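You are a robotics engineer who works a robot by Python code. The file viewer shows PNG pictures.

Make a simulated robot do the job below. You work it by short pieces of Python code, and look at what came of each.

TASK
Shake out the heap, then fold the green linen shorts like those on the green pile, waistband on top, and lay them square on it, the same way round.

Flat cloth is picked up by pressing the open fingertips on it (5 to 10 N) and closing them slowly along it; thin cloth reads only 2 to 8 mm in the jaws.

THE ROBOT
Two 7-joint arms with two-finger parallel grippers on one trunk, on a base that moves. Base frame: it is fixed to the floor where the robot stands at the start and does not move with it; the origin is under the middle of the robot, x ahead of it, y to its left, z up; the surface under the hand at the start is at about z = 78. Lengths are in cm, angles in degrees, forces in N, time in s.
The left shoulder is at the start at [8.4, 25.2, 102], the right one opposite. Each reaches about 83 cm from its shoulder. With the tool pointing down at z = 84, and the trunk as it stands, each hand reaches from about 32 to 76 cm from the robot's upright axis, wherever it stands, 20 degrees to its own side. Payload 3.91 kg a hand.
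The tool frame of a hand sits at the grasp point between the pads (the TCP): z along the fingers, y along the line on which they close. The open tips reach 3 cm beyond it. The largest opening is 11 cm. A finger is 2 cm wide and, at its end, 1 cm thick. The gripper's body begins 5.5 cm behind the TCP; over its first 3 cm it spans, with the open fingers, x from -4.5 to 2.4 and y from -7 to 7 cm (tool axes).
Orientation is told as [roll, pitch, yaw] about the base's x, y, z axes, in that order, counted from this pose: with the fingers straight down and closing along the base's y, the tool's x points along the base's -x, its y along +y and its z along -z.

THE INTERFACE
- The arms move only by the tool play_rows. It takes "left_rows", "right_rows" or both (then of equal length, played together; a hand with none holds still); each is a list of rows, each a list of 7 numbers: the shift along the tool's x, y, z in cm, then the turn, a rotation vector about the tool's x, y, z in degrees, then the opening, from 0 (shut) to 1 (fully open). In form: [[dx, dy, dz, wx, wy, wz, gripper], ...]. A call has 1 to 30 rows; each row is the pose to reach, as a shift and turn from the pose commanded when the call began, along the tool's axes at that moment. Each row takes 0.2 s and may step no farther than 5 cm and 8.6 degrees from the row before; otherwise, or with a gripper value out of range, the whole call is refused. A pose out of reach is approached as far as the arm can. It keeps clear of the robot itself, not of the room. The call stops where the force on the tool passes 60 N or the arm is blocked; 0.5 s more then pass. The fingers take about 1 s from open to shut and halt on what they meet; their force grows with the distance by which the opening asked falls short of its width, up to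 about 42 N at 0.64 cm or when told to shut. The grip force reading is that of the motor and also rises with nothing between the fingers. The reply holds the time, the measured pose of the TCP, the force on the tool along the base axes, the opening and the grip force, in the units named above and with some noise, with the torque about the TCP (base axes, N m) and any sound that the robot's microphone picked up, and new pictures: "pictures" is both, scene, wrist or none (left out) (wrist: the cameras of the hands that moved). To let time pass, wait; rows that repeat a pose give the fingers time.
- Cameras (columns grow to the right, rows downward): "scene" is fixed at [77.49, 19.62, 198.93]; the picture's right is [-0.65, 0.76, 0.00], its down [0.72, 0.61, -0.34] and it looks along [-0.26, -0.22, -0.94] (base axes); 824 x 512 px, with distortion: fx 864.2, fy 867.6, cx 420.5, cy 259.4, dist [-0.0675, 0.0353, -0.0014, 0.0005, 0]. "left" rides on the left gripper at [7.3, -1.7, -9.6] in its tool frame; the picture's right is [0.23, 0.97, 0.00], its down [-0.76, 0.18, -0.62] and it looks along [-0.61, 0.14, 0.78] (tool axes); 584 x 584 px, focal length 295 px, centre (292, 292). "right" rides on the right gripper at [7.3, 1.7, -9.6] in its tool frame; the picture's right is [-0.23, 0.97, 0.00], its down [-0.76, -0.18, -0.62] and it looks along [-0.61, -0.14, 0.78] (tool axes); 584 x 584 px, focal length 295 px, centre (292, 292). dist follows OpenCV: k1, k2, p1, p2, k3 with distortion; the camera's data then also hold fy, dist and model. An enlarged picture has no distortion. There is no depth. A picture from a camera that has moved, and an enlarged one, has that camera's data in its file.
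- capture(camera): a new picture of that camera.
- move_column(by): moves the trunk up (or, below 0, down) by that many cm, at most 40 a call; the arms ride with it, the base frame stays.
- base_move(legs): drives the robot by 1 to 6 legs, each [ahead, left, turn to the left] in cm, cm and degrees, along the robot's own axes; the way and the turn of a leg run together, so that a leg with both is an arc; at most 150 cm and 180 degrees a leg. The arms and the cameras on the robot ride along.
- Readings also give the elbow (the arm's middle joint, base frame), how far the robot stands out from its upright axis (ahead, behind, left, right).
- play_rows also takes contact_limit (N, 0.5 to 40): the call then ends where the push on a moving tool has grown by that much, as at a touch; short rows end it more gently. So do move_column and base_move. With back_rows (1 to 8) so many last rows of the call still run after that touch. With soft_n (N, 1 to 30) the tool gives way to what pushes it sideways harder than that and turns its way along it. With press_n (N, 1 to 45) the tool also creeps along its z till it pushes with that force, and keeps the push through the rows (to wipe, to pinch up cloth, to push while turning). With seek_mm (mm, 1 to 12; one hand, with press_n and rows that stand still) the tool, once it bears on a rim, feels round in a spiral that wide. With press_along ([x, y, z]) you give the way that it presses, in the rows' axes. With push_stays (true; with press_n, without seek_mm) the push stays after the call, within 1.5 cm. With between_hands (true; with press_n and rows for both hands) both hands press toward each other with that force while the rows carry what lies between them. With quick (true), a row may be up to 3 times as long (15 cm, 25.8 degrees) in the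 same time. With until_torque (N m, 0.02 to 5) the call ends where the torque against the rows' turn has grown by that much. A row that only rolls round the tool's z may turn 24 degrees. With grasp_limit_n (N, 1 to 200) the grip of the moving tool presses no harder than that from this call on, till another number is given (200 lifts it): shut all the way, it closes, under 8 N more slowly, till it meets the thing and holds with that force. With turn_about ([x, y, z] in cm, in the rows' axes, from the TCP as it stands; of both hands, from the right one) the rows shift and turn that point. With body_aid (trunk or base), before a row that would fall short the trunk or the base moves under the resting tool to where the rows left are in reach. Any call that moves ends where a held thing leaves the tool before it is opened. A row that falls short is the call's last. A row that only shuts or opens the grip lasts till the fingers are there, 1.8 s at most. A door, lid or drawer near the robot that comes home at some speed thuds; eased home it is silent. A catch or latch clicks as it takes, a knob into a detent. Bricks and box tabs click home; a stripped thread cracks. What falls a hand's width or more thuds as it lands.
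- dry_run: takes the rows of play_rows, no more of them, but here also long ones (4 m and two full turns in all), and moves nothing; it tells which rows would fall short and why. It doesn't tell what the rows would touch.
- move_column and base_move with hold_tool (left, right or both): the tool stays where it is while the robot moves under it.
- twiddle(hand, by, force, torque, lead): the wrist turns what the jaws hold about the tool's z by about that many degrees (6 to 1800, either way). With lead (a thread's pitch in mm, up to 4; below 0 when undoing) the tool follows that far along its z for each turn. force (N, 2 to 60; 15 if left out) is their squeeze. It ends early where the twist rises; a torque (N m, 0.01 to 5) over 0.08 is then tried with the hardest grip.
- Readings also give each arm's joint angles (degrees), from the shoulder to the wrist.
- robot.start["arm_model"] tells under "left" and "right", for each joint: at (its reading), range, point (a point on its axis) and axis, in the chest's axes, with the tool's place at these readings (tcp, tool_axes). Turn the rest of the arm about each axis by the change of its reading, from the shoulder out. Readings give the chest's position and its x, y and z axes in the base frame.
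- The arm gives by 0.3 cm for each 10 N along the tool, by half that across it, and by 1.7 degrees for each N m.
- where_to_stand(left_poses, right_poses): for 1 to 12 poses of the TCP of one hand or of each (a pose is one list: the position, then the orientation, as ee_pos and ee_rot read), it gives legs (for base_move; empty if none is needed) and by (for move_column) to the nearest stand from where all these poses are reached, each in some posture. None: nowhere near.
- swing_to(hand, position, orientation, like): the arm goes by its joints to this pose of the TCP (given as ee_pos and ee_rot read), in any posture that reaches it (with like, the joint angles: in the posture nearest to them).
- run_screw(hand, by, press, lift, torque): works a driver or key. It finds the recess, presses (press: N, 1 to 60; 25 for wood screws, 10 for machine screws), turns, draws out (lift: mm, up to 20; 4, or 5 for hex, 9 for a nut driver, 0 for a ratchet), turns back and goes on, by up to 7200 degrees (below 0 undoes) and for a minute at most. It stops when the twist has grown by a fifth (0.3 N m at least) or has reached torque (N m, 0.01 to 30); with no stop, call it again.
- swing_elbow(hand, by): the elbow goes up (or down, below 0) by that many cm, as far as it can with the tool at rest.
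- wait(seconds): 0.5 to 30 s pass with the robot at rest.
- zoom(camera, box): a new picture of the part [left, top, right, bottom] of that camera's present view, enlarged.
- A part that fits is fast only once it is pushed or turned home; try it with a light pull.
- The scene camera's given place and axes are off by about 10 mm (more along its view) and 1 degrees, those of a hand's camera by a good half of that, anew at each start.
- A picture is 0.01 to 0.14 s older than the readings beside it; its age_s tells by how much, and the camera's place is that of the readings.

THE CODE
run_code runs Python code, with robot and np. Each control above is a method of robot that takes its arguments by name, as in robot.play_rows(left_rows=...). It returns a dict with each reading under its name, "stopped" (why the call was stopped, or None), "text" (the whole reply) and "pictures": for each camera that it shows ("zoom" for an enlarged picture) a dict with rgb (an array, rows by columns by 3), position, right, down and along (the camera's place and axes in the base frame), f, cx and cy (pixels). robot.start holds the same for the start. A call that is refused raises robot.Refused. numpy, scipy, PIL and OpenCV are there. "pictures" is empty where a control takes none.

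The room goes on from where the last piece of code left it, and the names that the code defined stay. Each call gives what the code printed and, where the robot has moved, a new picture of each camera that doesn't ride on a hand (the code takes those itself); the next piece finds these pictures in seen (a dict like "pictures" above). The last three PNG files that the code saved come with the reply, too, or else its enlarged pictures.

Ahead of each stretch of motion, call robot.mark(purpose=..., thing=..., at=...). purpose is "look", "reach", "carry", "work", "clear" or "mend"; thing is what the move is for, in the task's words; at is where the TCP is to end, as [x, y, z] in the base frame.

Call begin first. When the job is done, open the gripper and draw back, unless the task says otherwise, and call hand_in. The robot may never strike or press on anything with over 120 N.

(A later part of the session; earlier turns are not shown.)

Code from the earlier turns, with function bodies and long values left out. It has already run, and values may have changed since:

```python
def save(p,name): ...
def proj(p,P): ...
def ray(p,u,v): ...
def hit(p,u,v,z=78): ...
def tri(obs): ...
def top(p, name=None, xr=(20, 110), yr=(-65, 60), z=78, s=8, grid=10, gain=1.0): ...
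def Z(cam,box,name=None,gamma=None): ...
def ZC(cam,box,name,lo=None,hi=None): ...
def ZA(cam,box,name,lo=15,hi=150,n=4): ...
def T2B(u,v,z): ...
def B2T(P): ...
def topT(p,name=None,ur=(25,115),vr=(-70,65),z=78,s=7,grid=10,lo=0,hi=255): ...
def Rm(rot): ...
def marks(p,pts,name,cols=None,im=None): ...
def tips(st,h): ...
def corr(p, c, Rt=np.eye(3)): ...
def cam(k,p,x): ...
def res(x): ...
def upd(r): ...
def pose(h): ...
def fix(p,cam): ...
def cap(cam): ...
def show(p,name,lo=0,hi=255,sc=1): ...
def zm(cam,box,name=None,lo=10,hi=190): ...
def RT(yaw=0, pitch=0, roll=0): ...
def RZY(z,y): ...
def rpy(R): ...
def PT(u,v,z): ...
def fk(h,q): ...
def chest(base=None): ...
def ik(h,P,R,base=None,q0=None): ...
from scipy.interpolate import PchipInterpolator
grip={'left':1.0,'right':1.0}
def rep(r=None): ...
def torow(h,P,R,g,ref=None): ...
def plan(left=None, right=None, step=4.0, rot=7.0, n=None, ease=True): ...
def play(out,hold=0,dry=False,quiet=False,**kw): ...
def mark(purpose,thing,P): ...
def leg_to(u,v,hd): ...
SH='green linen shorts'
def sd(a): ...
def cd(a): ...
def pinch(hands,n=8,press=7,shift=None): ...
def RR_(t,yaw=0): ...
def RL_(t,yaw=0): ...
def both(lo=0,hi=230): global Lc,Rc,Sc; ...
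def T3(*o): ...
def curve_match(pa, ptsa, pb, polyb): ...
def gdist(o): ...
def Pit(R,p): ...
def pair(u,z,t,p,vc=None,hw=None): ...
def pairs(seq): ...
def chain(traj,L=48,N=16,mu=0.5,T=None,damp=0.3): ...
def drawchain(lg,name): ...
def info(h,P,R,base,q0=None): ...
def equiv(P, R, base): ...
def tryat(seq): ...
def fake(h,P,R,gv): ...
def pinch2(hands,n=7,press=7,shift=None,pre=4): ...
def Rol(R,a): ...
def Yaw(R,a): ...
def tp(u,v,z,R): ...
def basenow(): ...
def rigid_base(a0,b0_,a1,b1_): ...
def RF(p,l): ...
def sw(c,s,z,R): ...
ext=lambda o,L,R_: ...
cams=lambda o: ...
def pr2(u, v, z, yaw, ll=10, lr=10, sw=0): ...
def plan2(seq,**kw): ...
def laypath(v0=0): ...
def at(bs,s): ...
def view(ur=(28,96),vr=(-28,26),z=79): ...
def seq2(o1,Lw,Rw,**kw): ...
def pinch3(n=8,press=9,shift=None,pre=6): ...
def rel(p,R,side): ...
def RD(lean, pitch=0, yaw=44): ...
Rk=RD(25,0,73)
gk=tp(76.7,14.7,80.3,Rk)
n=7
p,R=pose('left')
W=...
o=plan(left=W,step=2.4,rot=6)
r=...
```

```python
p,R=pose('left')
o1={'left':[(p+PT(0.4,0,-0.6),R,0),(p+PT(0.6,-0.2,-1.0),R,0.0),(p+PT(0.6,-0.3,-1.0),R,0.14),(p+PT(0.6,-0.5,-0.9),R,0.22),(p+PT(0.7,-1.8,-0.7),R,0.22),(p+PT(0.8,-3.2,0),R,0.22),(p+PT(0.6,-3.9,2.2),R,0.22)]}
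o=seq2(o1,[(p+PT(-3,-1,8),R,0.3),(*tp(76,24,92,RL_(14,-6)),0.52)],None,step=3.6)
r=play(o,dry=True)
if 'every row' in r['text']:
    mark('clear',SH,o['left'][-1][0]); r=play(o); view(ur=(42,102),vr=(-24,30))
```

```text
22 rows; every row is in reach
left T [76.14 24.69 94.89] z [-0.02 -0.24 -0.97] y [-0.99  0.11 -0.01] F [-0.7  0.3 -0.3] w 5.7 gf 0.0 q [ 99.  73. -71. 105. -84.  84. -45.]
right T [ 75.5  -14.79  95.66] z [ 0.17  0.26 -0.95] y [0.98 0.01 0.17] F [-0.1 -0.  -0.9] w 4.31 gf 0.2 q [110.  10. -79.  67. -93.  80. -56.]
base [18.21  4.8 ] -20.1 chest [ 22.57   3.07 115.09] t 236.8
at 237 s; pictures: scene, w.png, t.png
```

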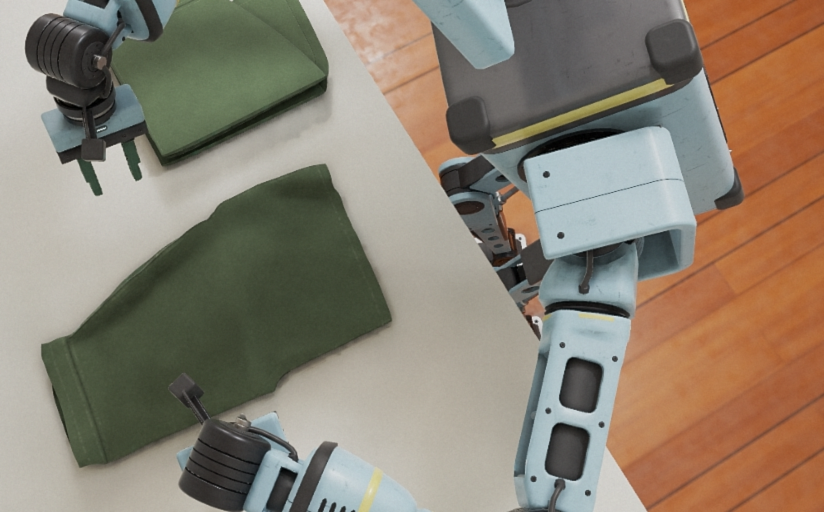

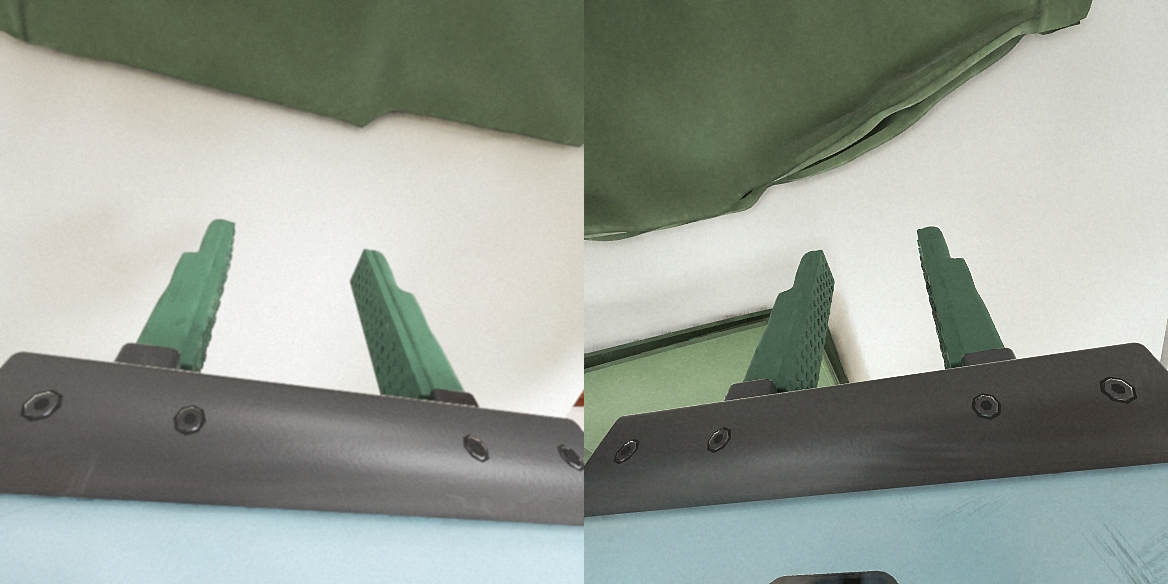

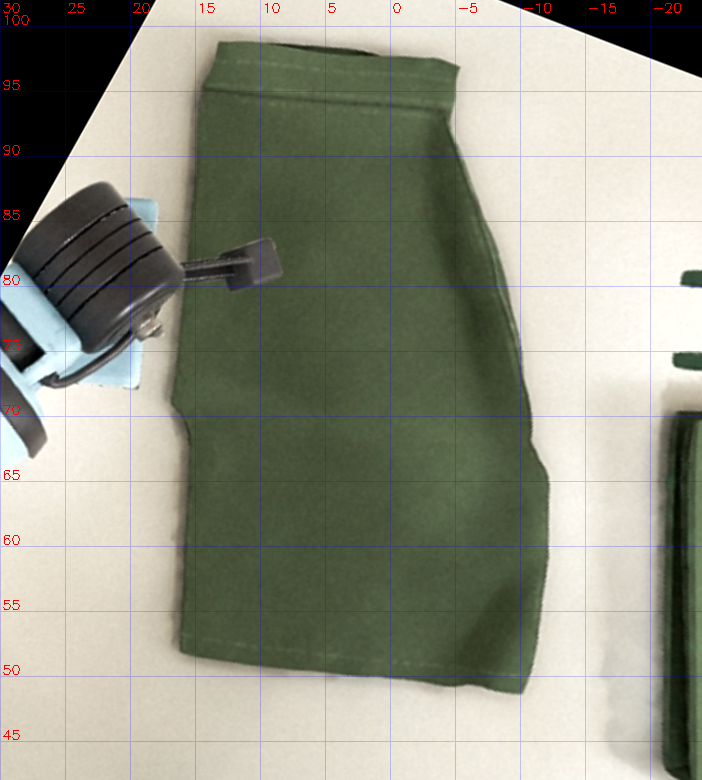

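```python
a=zm('scene',[265,150,425,400],'a.png',15,170)
YW=-5.3
Rcl=RL_(6,YW); Rcr=RR_(6,YW)
gl=tp(72.2,13.7,79.7,Rcl); gr=tp(70.3,-7.5,79.8,Rcr)
o=plan(left=[(gl[0]+PT(0.3,1,4.5),Rcl,0.52),(*gl,0.52)],right=[(gr[0]+PT(0.3,-0.8,4.5),Rcr,0.52),(*gr,0.52)],step=3.2)
r=play(o,dry=True); print(cams(o))
```

```text
7 rows; every row is in reach
[27.1 21.8 17.3 13.7 11.1  9.7  9.4]
at 237 s; pictures: scene, a.png
```

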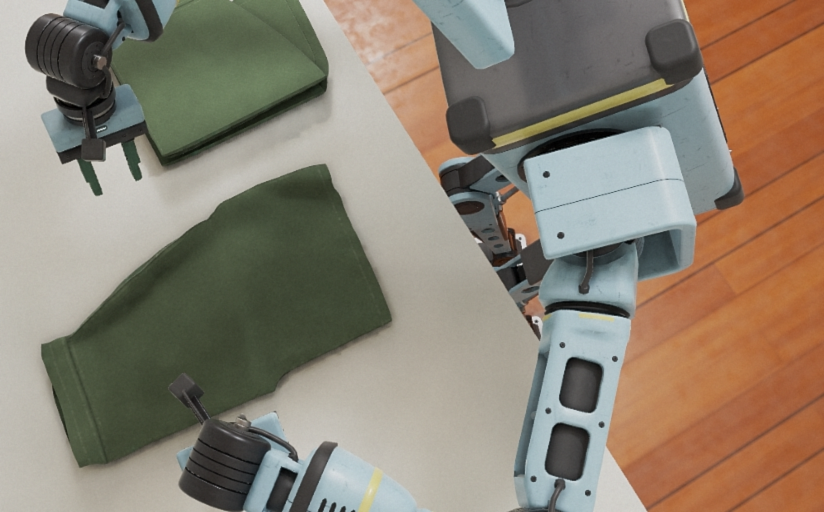

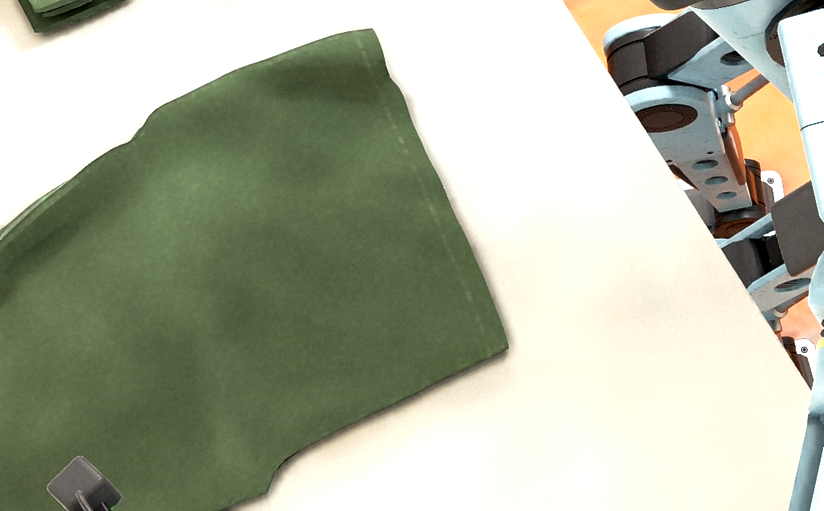

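```python
mark('reach',SH,gl[0]); r=play(o); view(ur=(42,102),vr=(-24,30))
```

```text
left T [72.2  14.04 82.57] z [-0.01 -0.1  -0.99] y [-1.    0.09  0.01] F [-0.7  0.5  0. ] w 5.7 gf 0.0 q [  93.   56.  -82.  107. -103.   77.  -24.]
right T [70.24 -7.75 82.69] z [ 0.01  0.11 -0.99] y [ 1.   -0.09  0.  ] F [-0.4 -0.  -0.5] w 5.7 gf 0.1 q [ 101.    0.  -90.   66. -100.   79.  -40.]
base [18.21  4.8 ] -20.1 chest [ 22.56   3.08 115.12] t 238.7
at 239 s; pictures: scene, w.png, t.png
```

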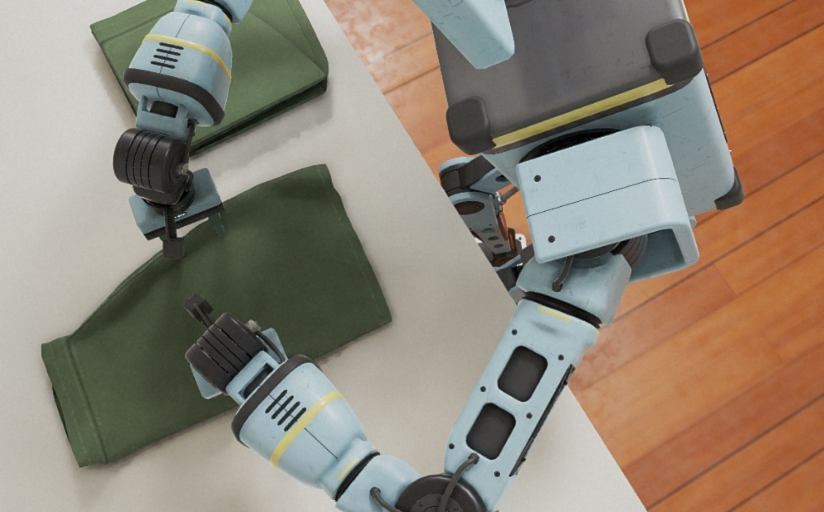

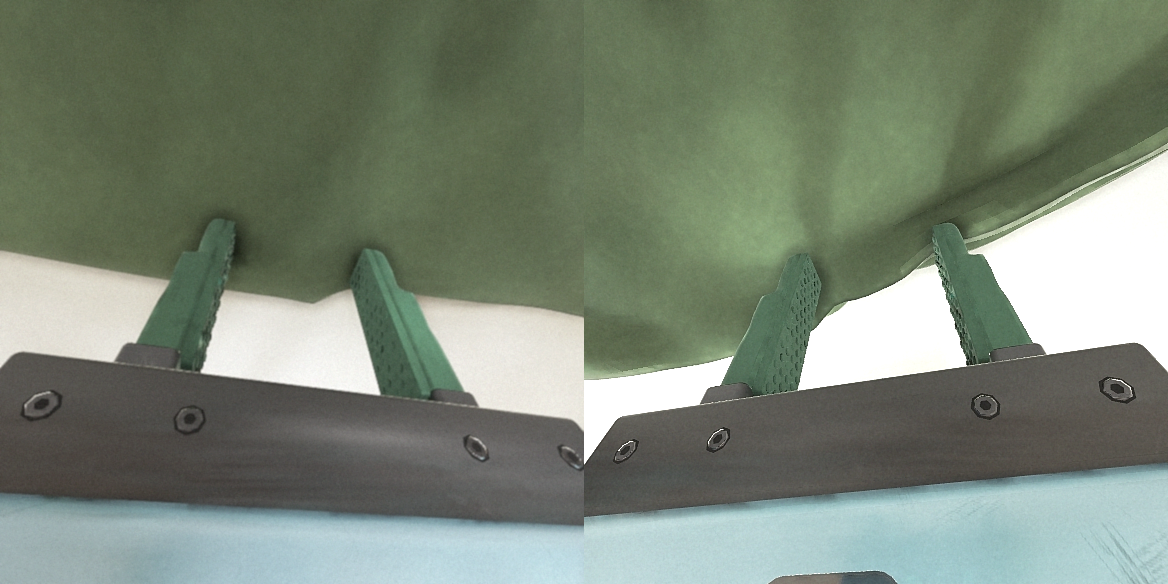

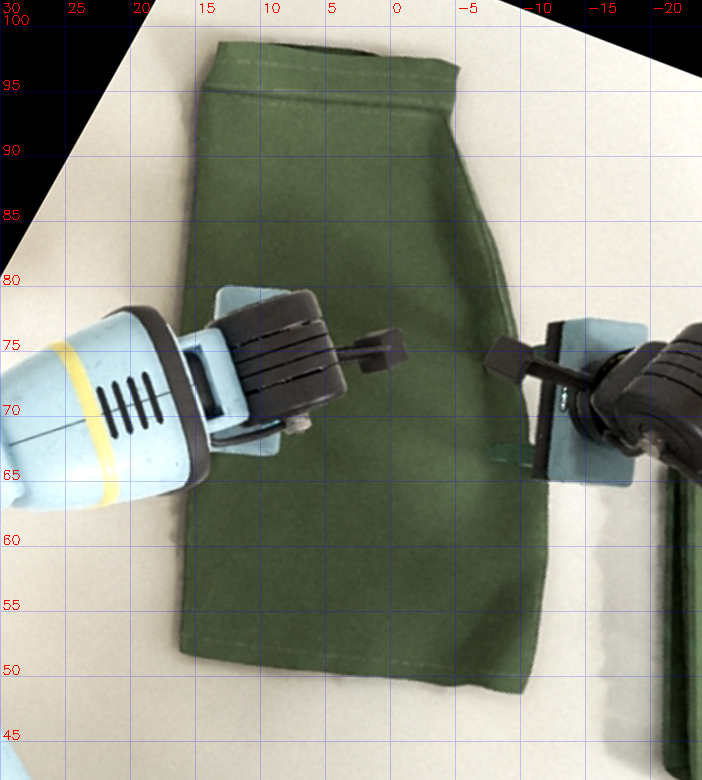

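```python
pl,Rl=pose('left');pr,Rr=pose('right')
r=play({'left':[(pl+PT(0,-0.2,-0.1),Rl,.52),(pl+PT(-0.04,-0.4,-0.4),Rl,.52)],'right':[(pr+PT(0.05,0.6,0),Rr,.52),(pr+PT(0.1,1.0,-0.4),Rr,.52)]},quiet=True)
Sstrip=Sc
r=pinch2(['left','right'],n=10,press=9,pre=7); view(ur=(42,102),vr=(-24,30))
```

```text
left T [72.1  13.46 81.15] z [-0.01 -0.1  -0.99] y [-1.    0.09  0.  ] F [0.2 1.9 8.9] w 5.7 gf 0.1 q [  92.   55.  -83.  106. -105.   76.  -24.]
right T [70.41 -6.64 81.28] z [ 0.01  0.11 -0.99] y [ 1.   -0.09  0.  ] F [-0.6 -0.9  8.3] w 5.7 gf 0.0 q [ 100.   -2.  -90.   63. -101.   78.  -40.]
base [18.21  4.8 ] -20.1 chest [ 22.46   3.13 115.15] t 240.9
STOPPED: stopped in row 6 (left hand): the held thing left the tool; the commanded pose is now the measured one
left T [72.2  13.37 81.25] z [-0.01 -0.11 -0.99] y [-1.    0.09  0.  ] F [-0.2  0.9  2.7] w 2.11 gf 1.1 q [  92.   55.  -83.  106. -105.   76.  -24.]
right T [70.39 -6.58 81.34] z [ 0.01  0.11 -0.99] y [ 1.   -0.09  0.  ] F [-0.8 -0.2  1.8] w 2.08 gf 1.8 q [ 100.   -2.  -90.   63. -101.   78.  -40.]
base [18.2  4.8] -20.1 chest [ 22.52   3.14 115.12] t 243.7
at 244 s; pictures: scene, w.png, t.png
```

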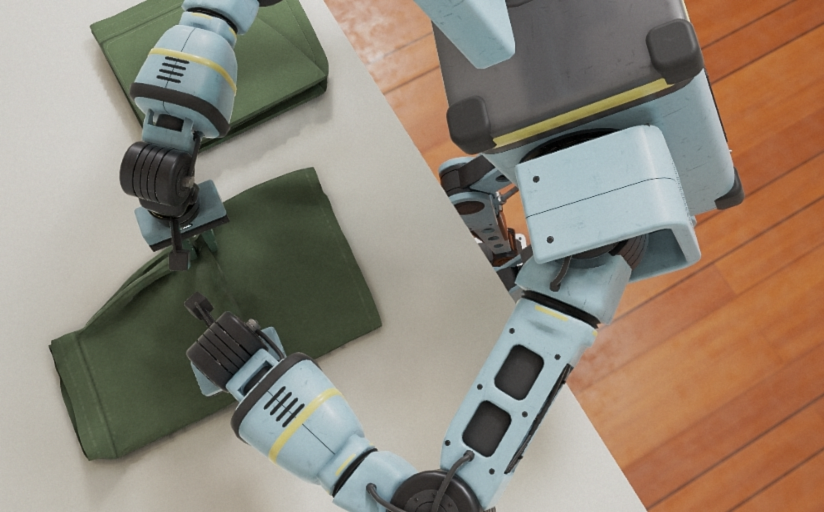

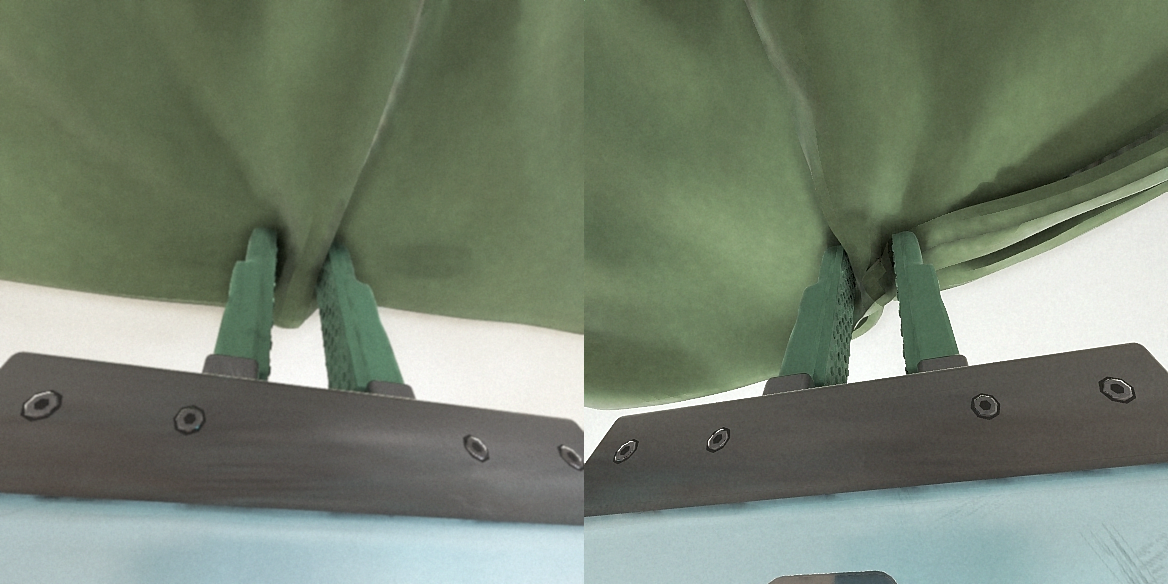

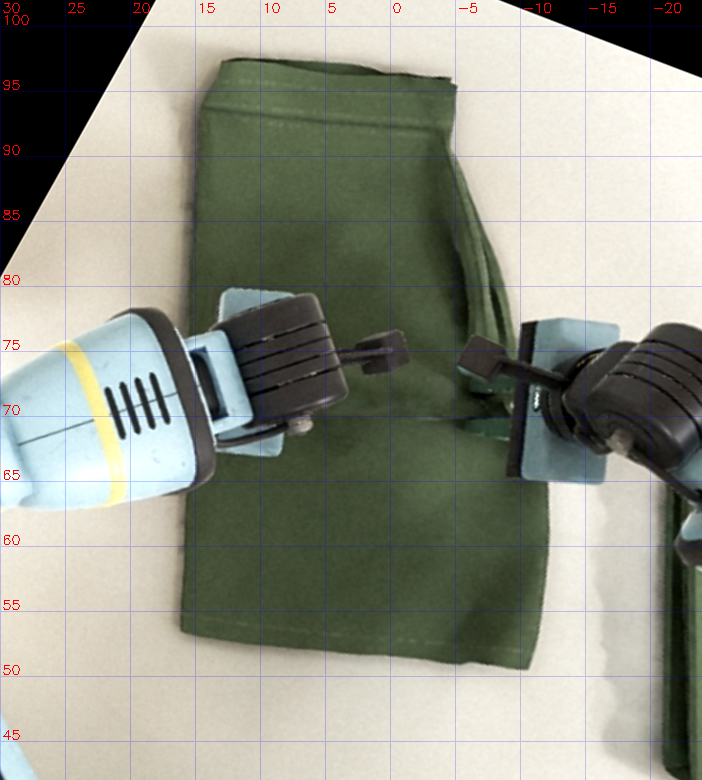

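```python
grip['left']=0.19; grip['right']=0.19
a=zm('right',[230,100,584,400],'a.png',15,170); b_=zm('scene',[60,210,240,350],'b.png',15,150)
```

```text
at 245 s; pictures: a.png, b.png
```

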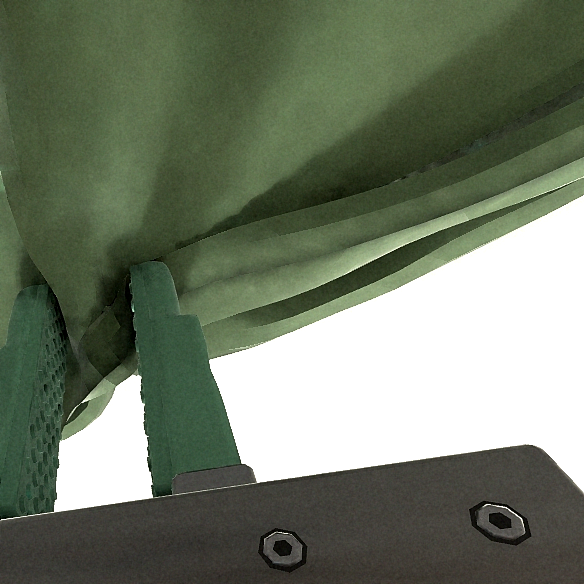

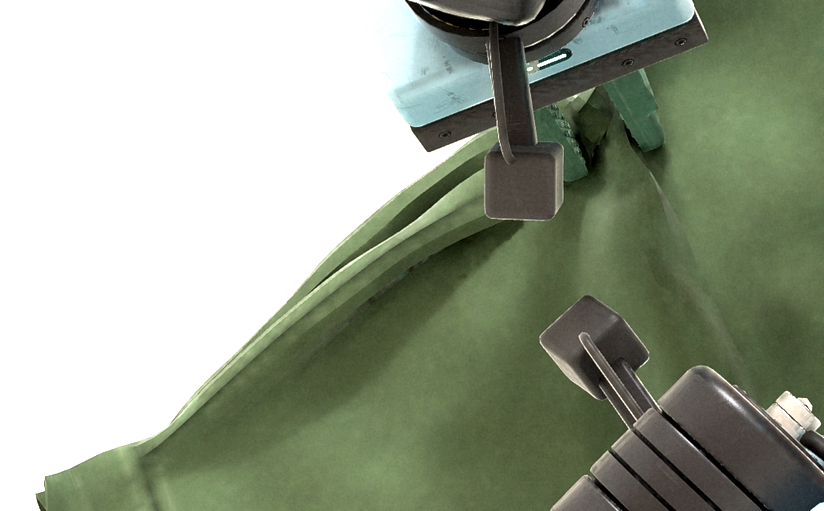

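```python
pr,Rr=pose('right'); t0=B2T(pr+2.9*Rr[:,2]); print(t0)
def rw(v,z,l,g): return (*tp(70.4+0.093*(v+6.3),v,z,RR_(l,YW)),g)
rows=[rw(-6.3,79.0,6,0.24),rw(-6.3,80.3,8,0.33),rw(-6.0,81.7,12,0.36),rw(-4.6,82.2,17,0.36),rw(-3.0,81.6,21,0.36),rw(-2.5,80.2,22,0.36),rw(-2.6,79.4,21,0.36),rw(-3.6,79.2,18,0.36),rw(-4.8,79.2,14,0.36),rw(-6.0,79.2,11,0.36),rw(-7.0,79.2,8,0.36),rw(-7.6,79.2,6,0.36)]
o={'right':rows}; print(cams({'left':[(*pose('left'),0)]*len(rows),'right':rows})); r=play(o,dry=True)
if 'every row' in r['text']:
    mark('mend',SH,rows[-1][0]); r=play(o); view(ur=(42,102),vr=(-24,30)); a=zm('right',[130,100,584,400],'a.png',15,170)
```

```text
[70.43 -6.28 78.46]
[7.6 8.3 9.5 9.7 9.  8.2 7.8 7.9 8.1 8.5 8.8 8.9]
12 rows; every row is in reach
left T [72.2  13.35 81.24] z [-0.01 -0.11 -0.99] y [-1.    0.09  0.  ] F [-0.1  0.4  2.6] w 2.11 gf 1.5 q [  92.   55.  -83.  106. -105.   76.  -24.]
right T [70.36 -7.94 82.  ] z [ 0.01  0.1  -0.99] y [ 1.   -0.09 -0.  ] F [-0.3  0.1 -0.9] w 3.94 gf 0.0 q [ 100.    0.  -90.   64. -100.   79.  -40.]
base [18.21  4.8 ] -20.1 chest [ 22.56   3.13 115.14] t 248.0
at 248 s; pictures: scene, w.png, t.png, a.png
```

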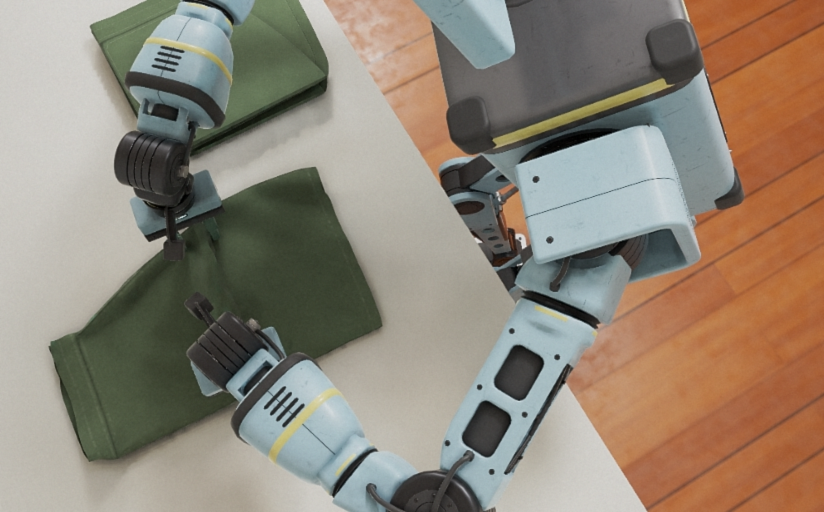

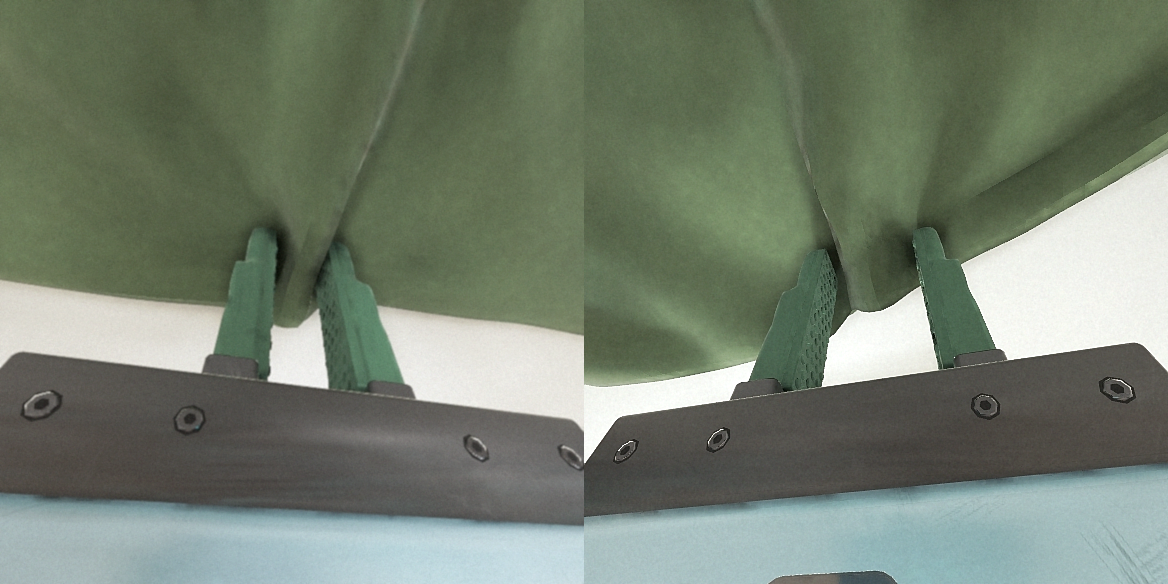

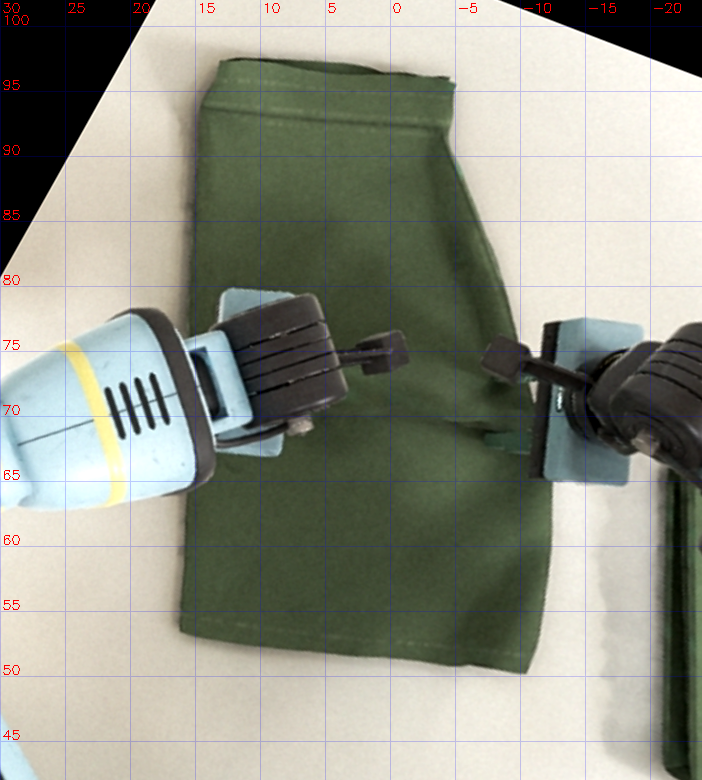

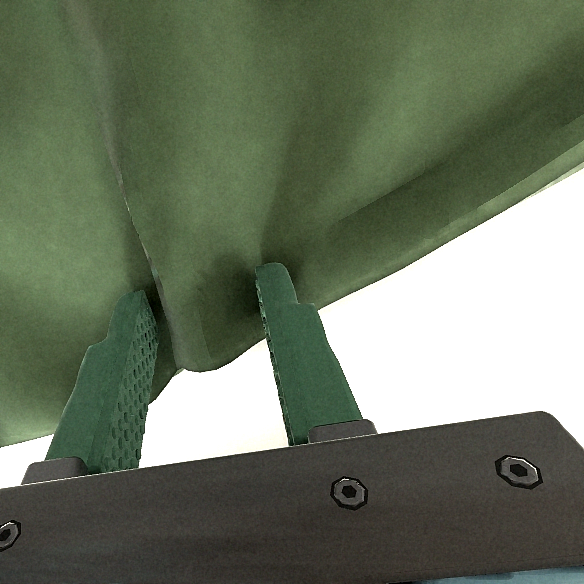

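```python
mark('reach',SH,pose('right')[0]-[0,0,0.8])
r=pinch2(['left','right'],n=6,press=9,pre=5); view(ur=(42,102),vr=(-24,30))
```

```text
left T [72.18 13.35 81.17] z [-0.01 -0.11 -0.99] y [-1.    0.09 -0.  ] F [-0.1  1.1  9.5] w 2.14 gf 2.0 q [  91.   54.  -83.  106. -105.   76.  -24.]
right T [70.37 -7.81 81.23] z [ 0.01  0.1  -0.99] y [ 1.   -0.09 -0.  ] F [-0.9 -0.6  8.7] w 3.94 gf 0.3 q [ 100.   -0.  -90.   63. -101.   78.  -40.]
base [18.21  4.8 ] -20.1 chest [ 22.47   3.13 115.14] t 249.5
STOPPED: stopped in row 4 (right hand): the held thing left the tool; the commanded pose is now the measured one
left T [72.31 13.3  81.3 ] z [-0.01 -0.11 -0.99] y [-1.    0.09 -0.01] F [-0.2  0.7  3.2] w 0.87 gf 15.6 q [  91.   55.  -82.  106. -105.   76.  -24.]
right T [70.47 -7.75 81.31] z [ 0.01  0.11 -0.99] y [ 1.  -0.1  0. ] F [-0.6  0.5  0.9] w 1.36 gf 0.7 q [ 100.   -0.  -90.   64. -101.   78.  -40.]
base [18.2  4.8] -20.1 chest [ 22.53   3.13 115.12] t 251.6
at 252 s; pictures: scene, w.png, t.png
```

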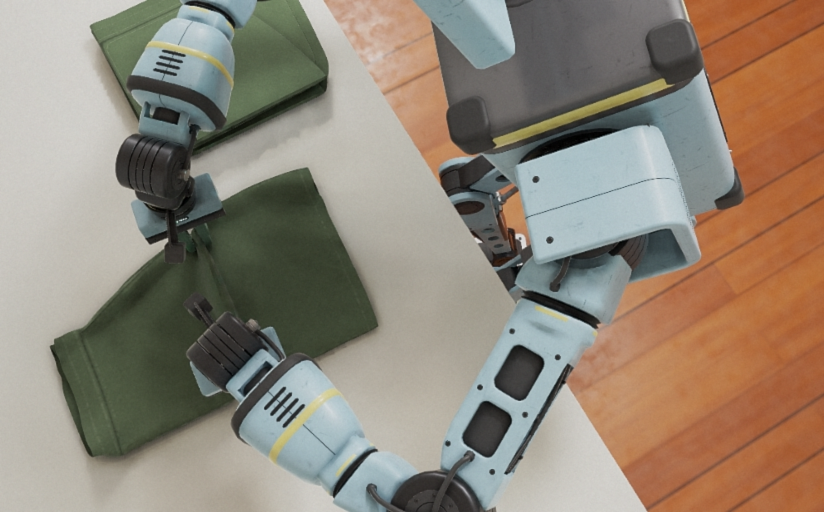

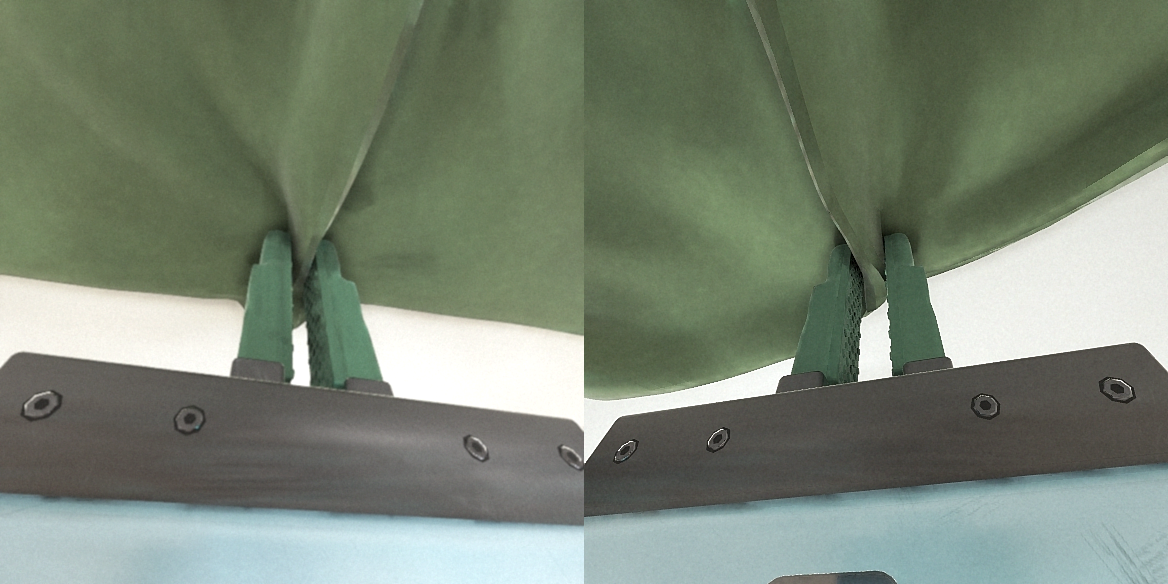

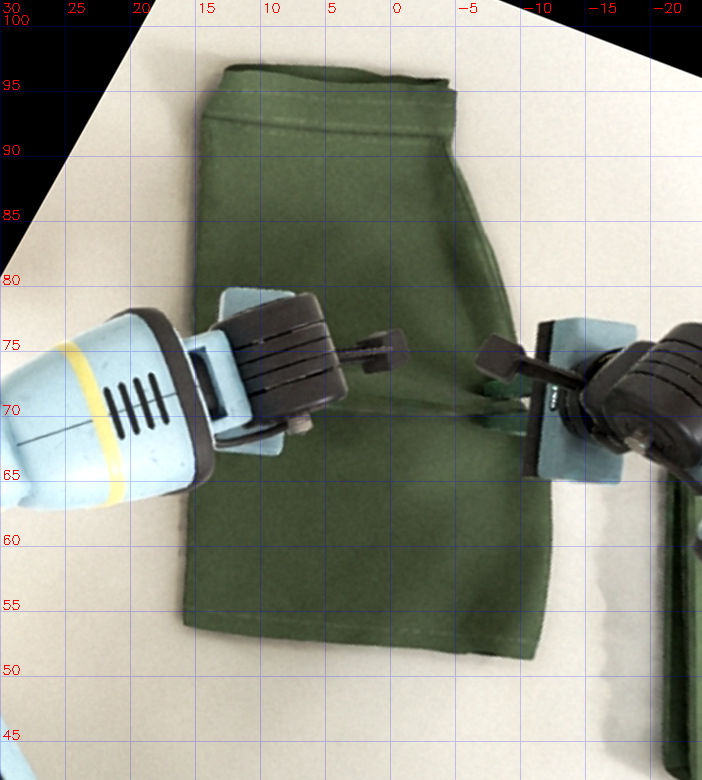

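```python
r=upd(robot.play_rows(left_rows=[[0,0,0,0,0,0,0.]]*4,right_rows=[[0,0,0,0,0,0,0.]]*4,press_n=7)); grip['left']=grip['right']=0.; rep(r); both()
pl,Rl=pose('left');pr,Rr=pose('right'); tl=B2T(pl+2.9*Rl[:,2]); tr=B2T(pr+2.9*Rr[:,2]); DG=float(np.linalg.norm(tl-tr))+0.15
um,vm=(tl[:2]+tr[:2])/2; yw=float(np.degrees(np.arctan2(tr[0]-tl[0],tl[1]-tr[1]))); print(tl,tr,DG,um,vm,yw)
```

```text
left T [72.33 13.29 81.28] z [-0.   -0.12 -0.99] y [-1.    0.09 -0.01] F [0.4 0.6 6.7] w 0.62 gf 42.2 q [  91.   55.  -82.  106. -105.   76.  -24.]
right T [70.48 -7.73 81.23] z [ 0.01  0.11 -0.99] y [ 1.   -0.09 -0.  ] F [-0.   0.4  7.3] w 0.47 gf 42.1 q [ 100.   -0.  -90.   63. -100.   78.  -41.]
base [18.21  4.8 ] -20.1 chest [ 22.48   3.13 115.14] t 253.2
[72.32 12.96 78.4 ] [70.5  -7.41 78.35] 20.601205343451028 71.41 2.7750000000000004 -5.105653367507465
at 253 s; pictures: scene, w.png
```

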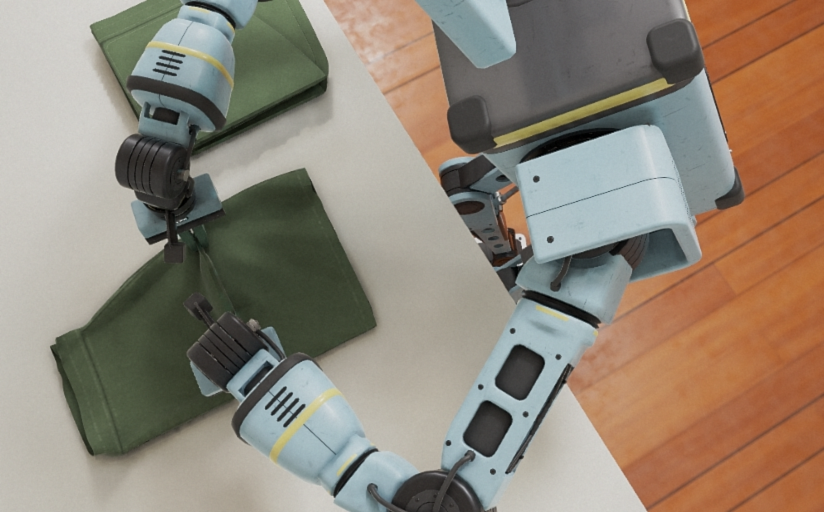

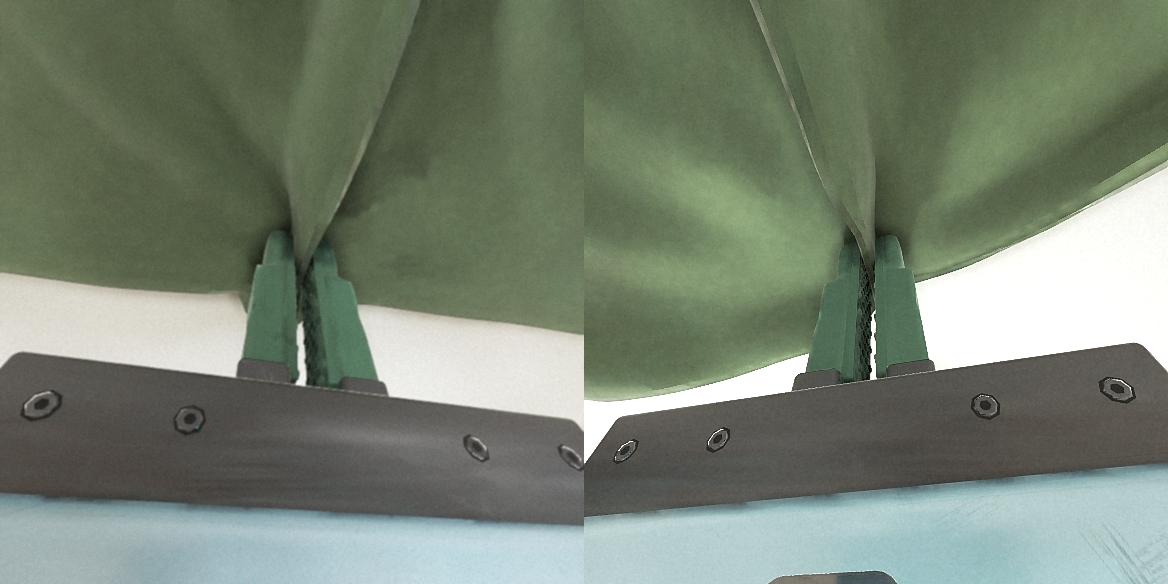

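```python
mark('work',SH,PT(66,12,113))
o=plan2([(um,vm,86.5,yw,8,8,0)],step=2.0); r=play(o); view(ur=(42,102),vr=(-24,30))
```

```text
left T [72.37 13.4  89.06] z [-0.02 -0.13 -0.99] y [-1.    0.09  0.01] F [-0.5 -0.4 -0.8] w 0.59 gf 42.3 q [ 97.  57. -77. 110. -97.  84. -23.]
right T [70.43 -7.83 89.06] z [ 0.01  0.14 -0.99] y [ 1.   -0.09 -0.  ] F [-0.2  0.9 -1.2] w 0.47 gf 42.1 q [106.   2. -86.  70. -96.  84. -38.]
base [18.21  4.8 ] -20.1 chest [ 22.57   3.13 115.13] t 254.8
at 255 s; pictures: scene, w.png, t.png
```

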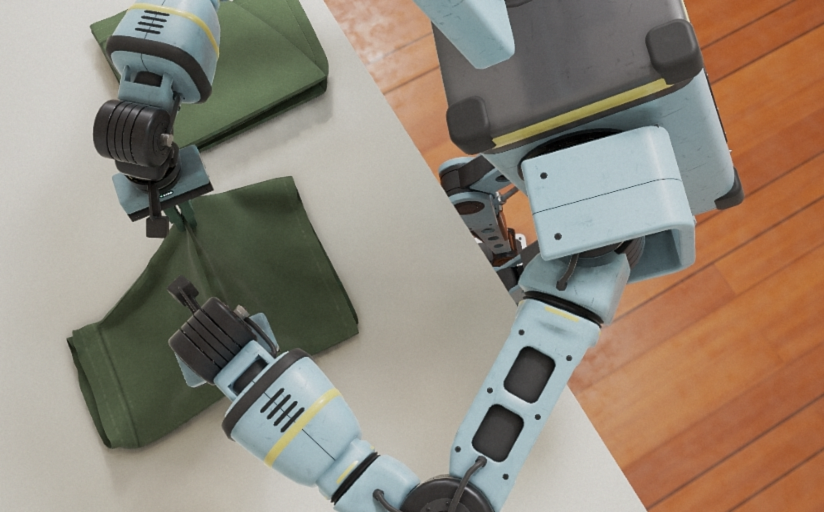

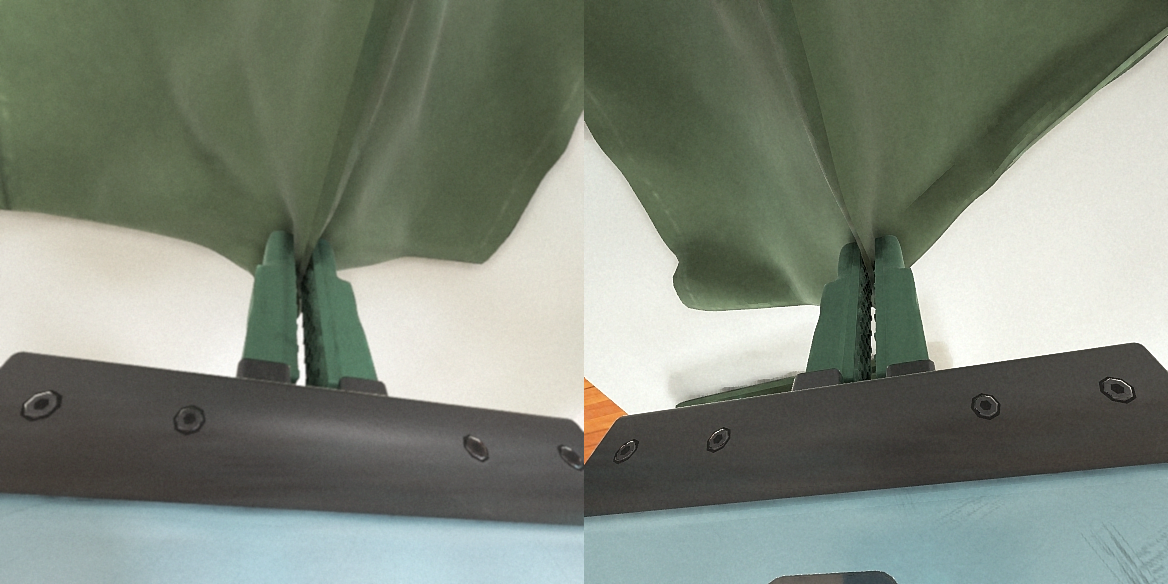

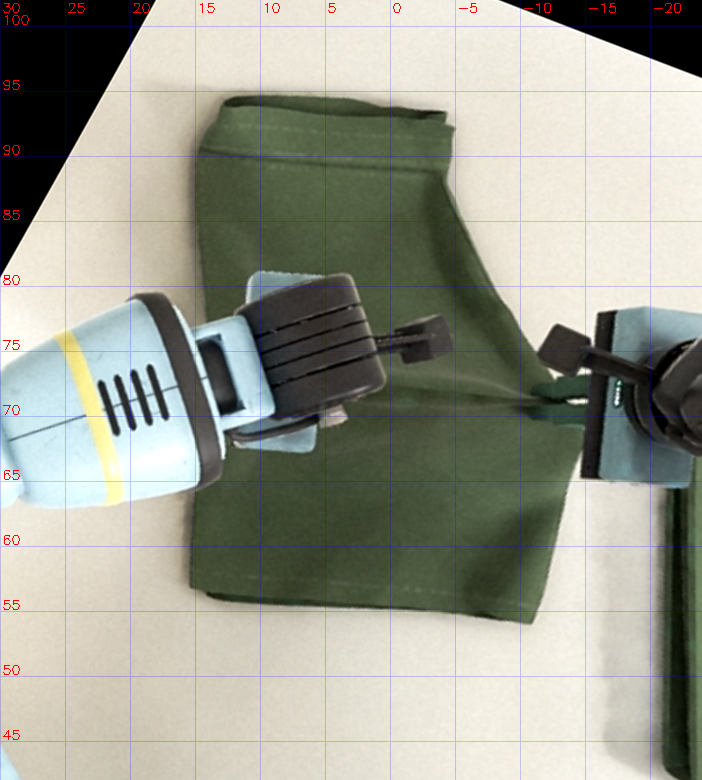

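```python
UC=66.2-DG/2; S1=(10,-21,-33); b=basenow()
def torel(s,bs):
    d=np.radians(b[2]-bs[2]); Q=np.array([[np.cos(d),-np.sin(d)],[np.sin(d),np.cos(d)]]); p=Q@(np.array(s[:2])-bs[:2])+b[:2]
    return (p[0],p[1],s[2],s[3]+b[2]-bs[2],*s[4:])
start=(UC,-61.5,110,-90,-4,14,30); sr=torel(start,np.array(S1)); print(np.round(sr,1))
o=plan2([(um,vm,97,yw-2,8,9,6),(um-0.5,vm-1,106.5,yw-10,7,10,13),(um,-8,110,-42,2,12,22),sr],step=2.6,rot=5)
print(gdist(o),cams(o)); r=play(o,dry=True)
```

```text
[ 72.  -24.4 110.  -77.1  -4.   14.   30. ]
[20.8 20.8 20.8 20.8 20.9 20.9 20.9 20.9 20.9 20.8 20.7 20.6 20.7 20.8 20.9 20.9 21.  21.  21.  20.9 20.9 20.8 20.8] [9.5 9.5 9.6 9.8 9.9 9.9 9.9 9.9 9.8 9.6 9.4 9.3 9.2 9.3 9.2 9.2 9.2 9.1 9.  8.9 8.8 8.7 8.6]
23 rows; every row is in reach
at 258 s; pictures: scene
```

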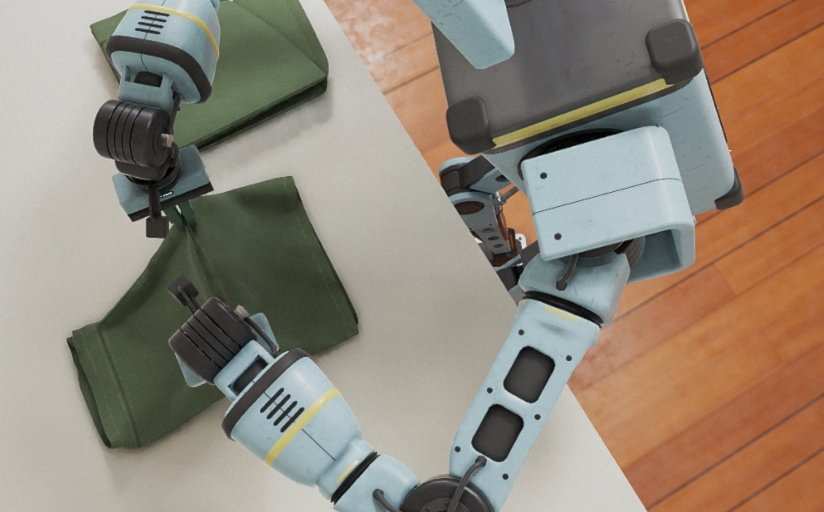

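```python
def plan3(seq,step=2.6,rot=5):
    # seq starts with the present pair pose; the pair stays rigid in every row
    S=np.array(seq,float); T=np.r_[0,np.cumsum([max(np.linalg.norm(d[:3])/step,np.abs(d[3:]).max()/rot,0.3) for d in np.diff(S,axis=0)])]
    N=int(np.ceil(T[-1]))+1; w=np.ones(N); w[0]=w[-1]=.5
    ps=[pr2(*s) for s in PchipInterpolator(T,S)(np.minimum(np.cumsum(w)/w.sum()*T[-1],T[-1]))]
    return {'left':[a for a,b in ps],'right':[b for a,b in ps]}
def pairnow():
    pl,Rl=pose('left');pr,Rr=pose('right'); tl=B2T(pl+2.9*Rl[:,2]); tr=B2T(pr+2.9*Rr[:,2]); m=(tl+tr)/2
    return (*m,float(np.degrees(np.arctan2(tr[0]-tl[0],tl[1]-tr[1]))))
o=plan3([(um,vm,86.3,yw,8,8,0),(um,vm,97,yw-2,8,9,6),(um-0.5,vm-1,106.5,yw-10,7,10,13),(um,-8,110,-42,2,12,22),sr],step=2.8)
r=play(o,dry=True)
if 'every row' in r['text']:
    r=play(o)
    if not r['stopped']:
        mark('carry',SH,pr2(*start)[0][0]); r=upd(robot.base_move(legs=[leg_to(*S1)])); rep(r); print(np.round(pairnow(),1))
    both()
```

```text
21 rows; every row is in reach
left T [ 81.42 -20.68 112.56] z [ 0.18 -0.47 -0.86] y [-0.19  0.84 -0.5 ] F [-0.8  0.8 -1.9] w 0.59 gf 41.9 q [ 123.    3.  -70.   49.  -97.   80. -100.]
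right T [ 61.03 -25.56 112.33] z [ 0.34 -0.41 -0.84] y [ 0.2  -0.85  0.5 ] F [-0.4  0.5 -2. ] w 0.47 gf 42.1 q [144.  28. -96. 110. -96. 100.  41.]
base [18.21  4.8 ] -20.1 chest [ 22.63   3.11 115.11] t 262.4
left T [ 65.76 -60.28 112.54] z [ 0.07 -0.5  -0.86] y [ 0.    0.87 -0.5 ] F [-1.2  0.4 -1.6] w 0.59 gf 42.3 q [ 123.    3.  -70.   49.  -97.   80. -100.]
right T [ 44.74 -60.4  112.33] z [ 0.24 -0.48 -0.84] y [-0.   -0.87  0.5 ] F [ 0.2  0.1 -1.9] w 0.47 gf 42.0 q [143.  28. -96. 110. -96. 100.  41.]
base [ 10.29 -21.47] -32.8 chest [ 13.85 -23.77 115.12] t 265.7
[ 55.7 -61.8 110.  -89.8]
at 266 s; pictures: scene, w.png
```

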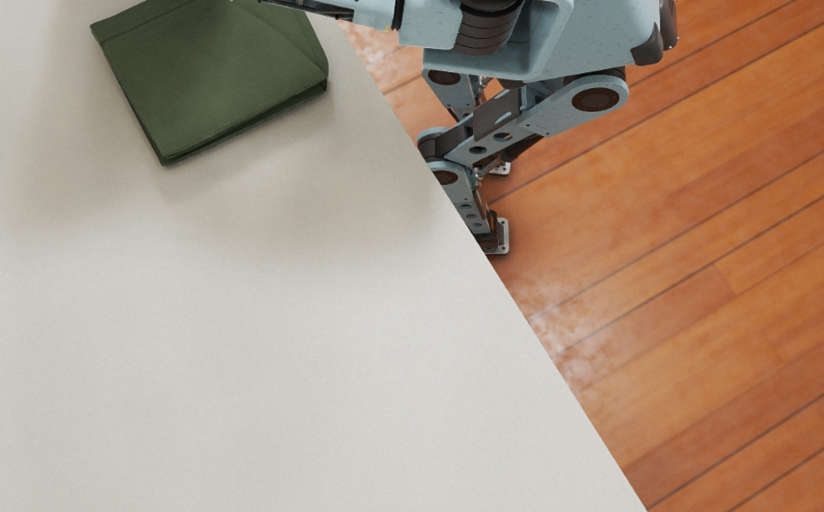

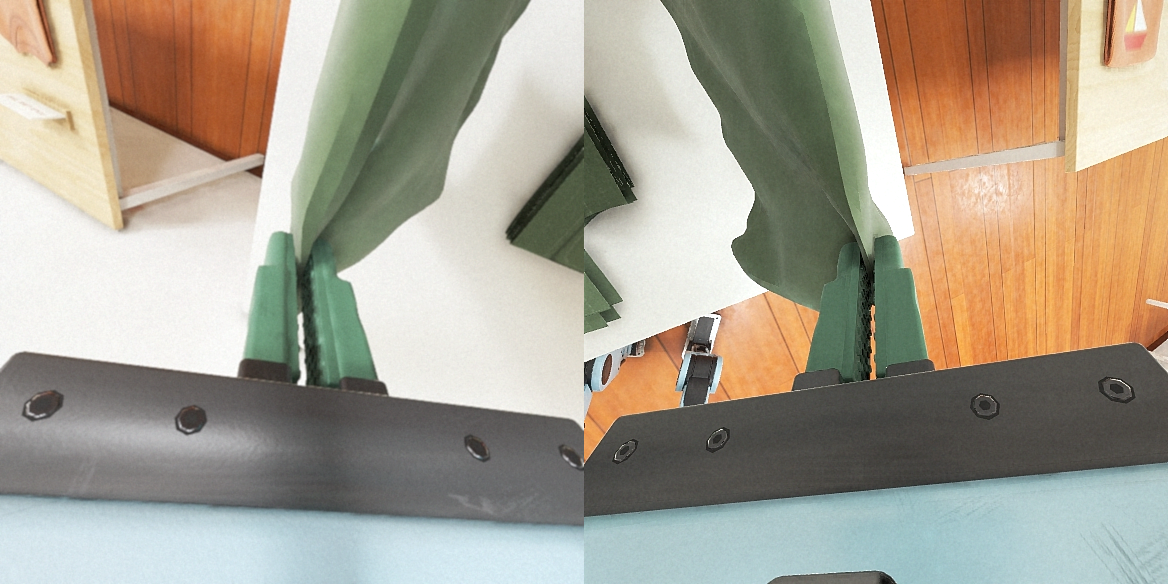

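```python
print('far right corner',B2T(hit(Lc,507,234,81.7)),'scene',B2T(hit(Sc,91,27,81.7)),'tri',T3((Lc,507,234),(Sc,91,27)))
print('near waist corner',B2T(hit(Rc,52,199,81.7)),B2T(hit(Lc,583,136,81.7)))
u0,v0,z0,y0=pairnow()
A=[(u0,v0,z0,y0,-4,14,30),(UC,-62.3,103.3,-90,-3,14,31),(UC,-59.8,100.3,-90,-1,13,31),(UC,-56.5,97.5,-90,0,12,30)]
o=plan3(A,step=1.8); r=play(o,dry=True)
b=basenow(); S2=(b[0],b[1]+15.5,b[2])
Bq=[(UC,-41,97.5,-90,0,12,30),(UC,-34.5,92.6,-90,4,8,30),(UC,-28.5,87.7,-90,8,5,30),(UC,-24.5,84.9,-90,10,3,28),(UC,-20,90,-90,10,2,18)]
r2=tryat([at(S2,s) for s in Bq])
```

```text
far right corner [ 70.06 -48.63  81.7 ] scene [ 70.23 -48.19  81.7 ] tri (array([ 70.23, -48.53,  81.25]), [0.03, 0.03])
near waist corner [ 51.7  -48.28  81.7 ] [ 59.77 -48.99  81.7 ]
10 rows; every row is in reach
11 rows; every row is in reach
at 269 s; pictures: scene
```

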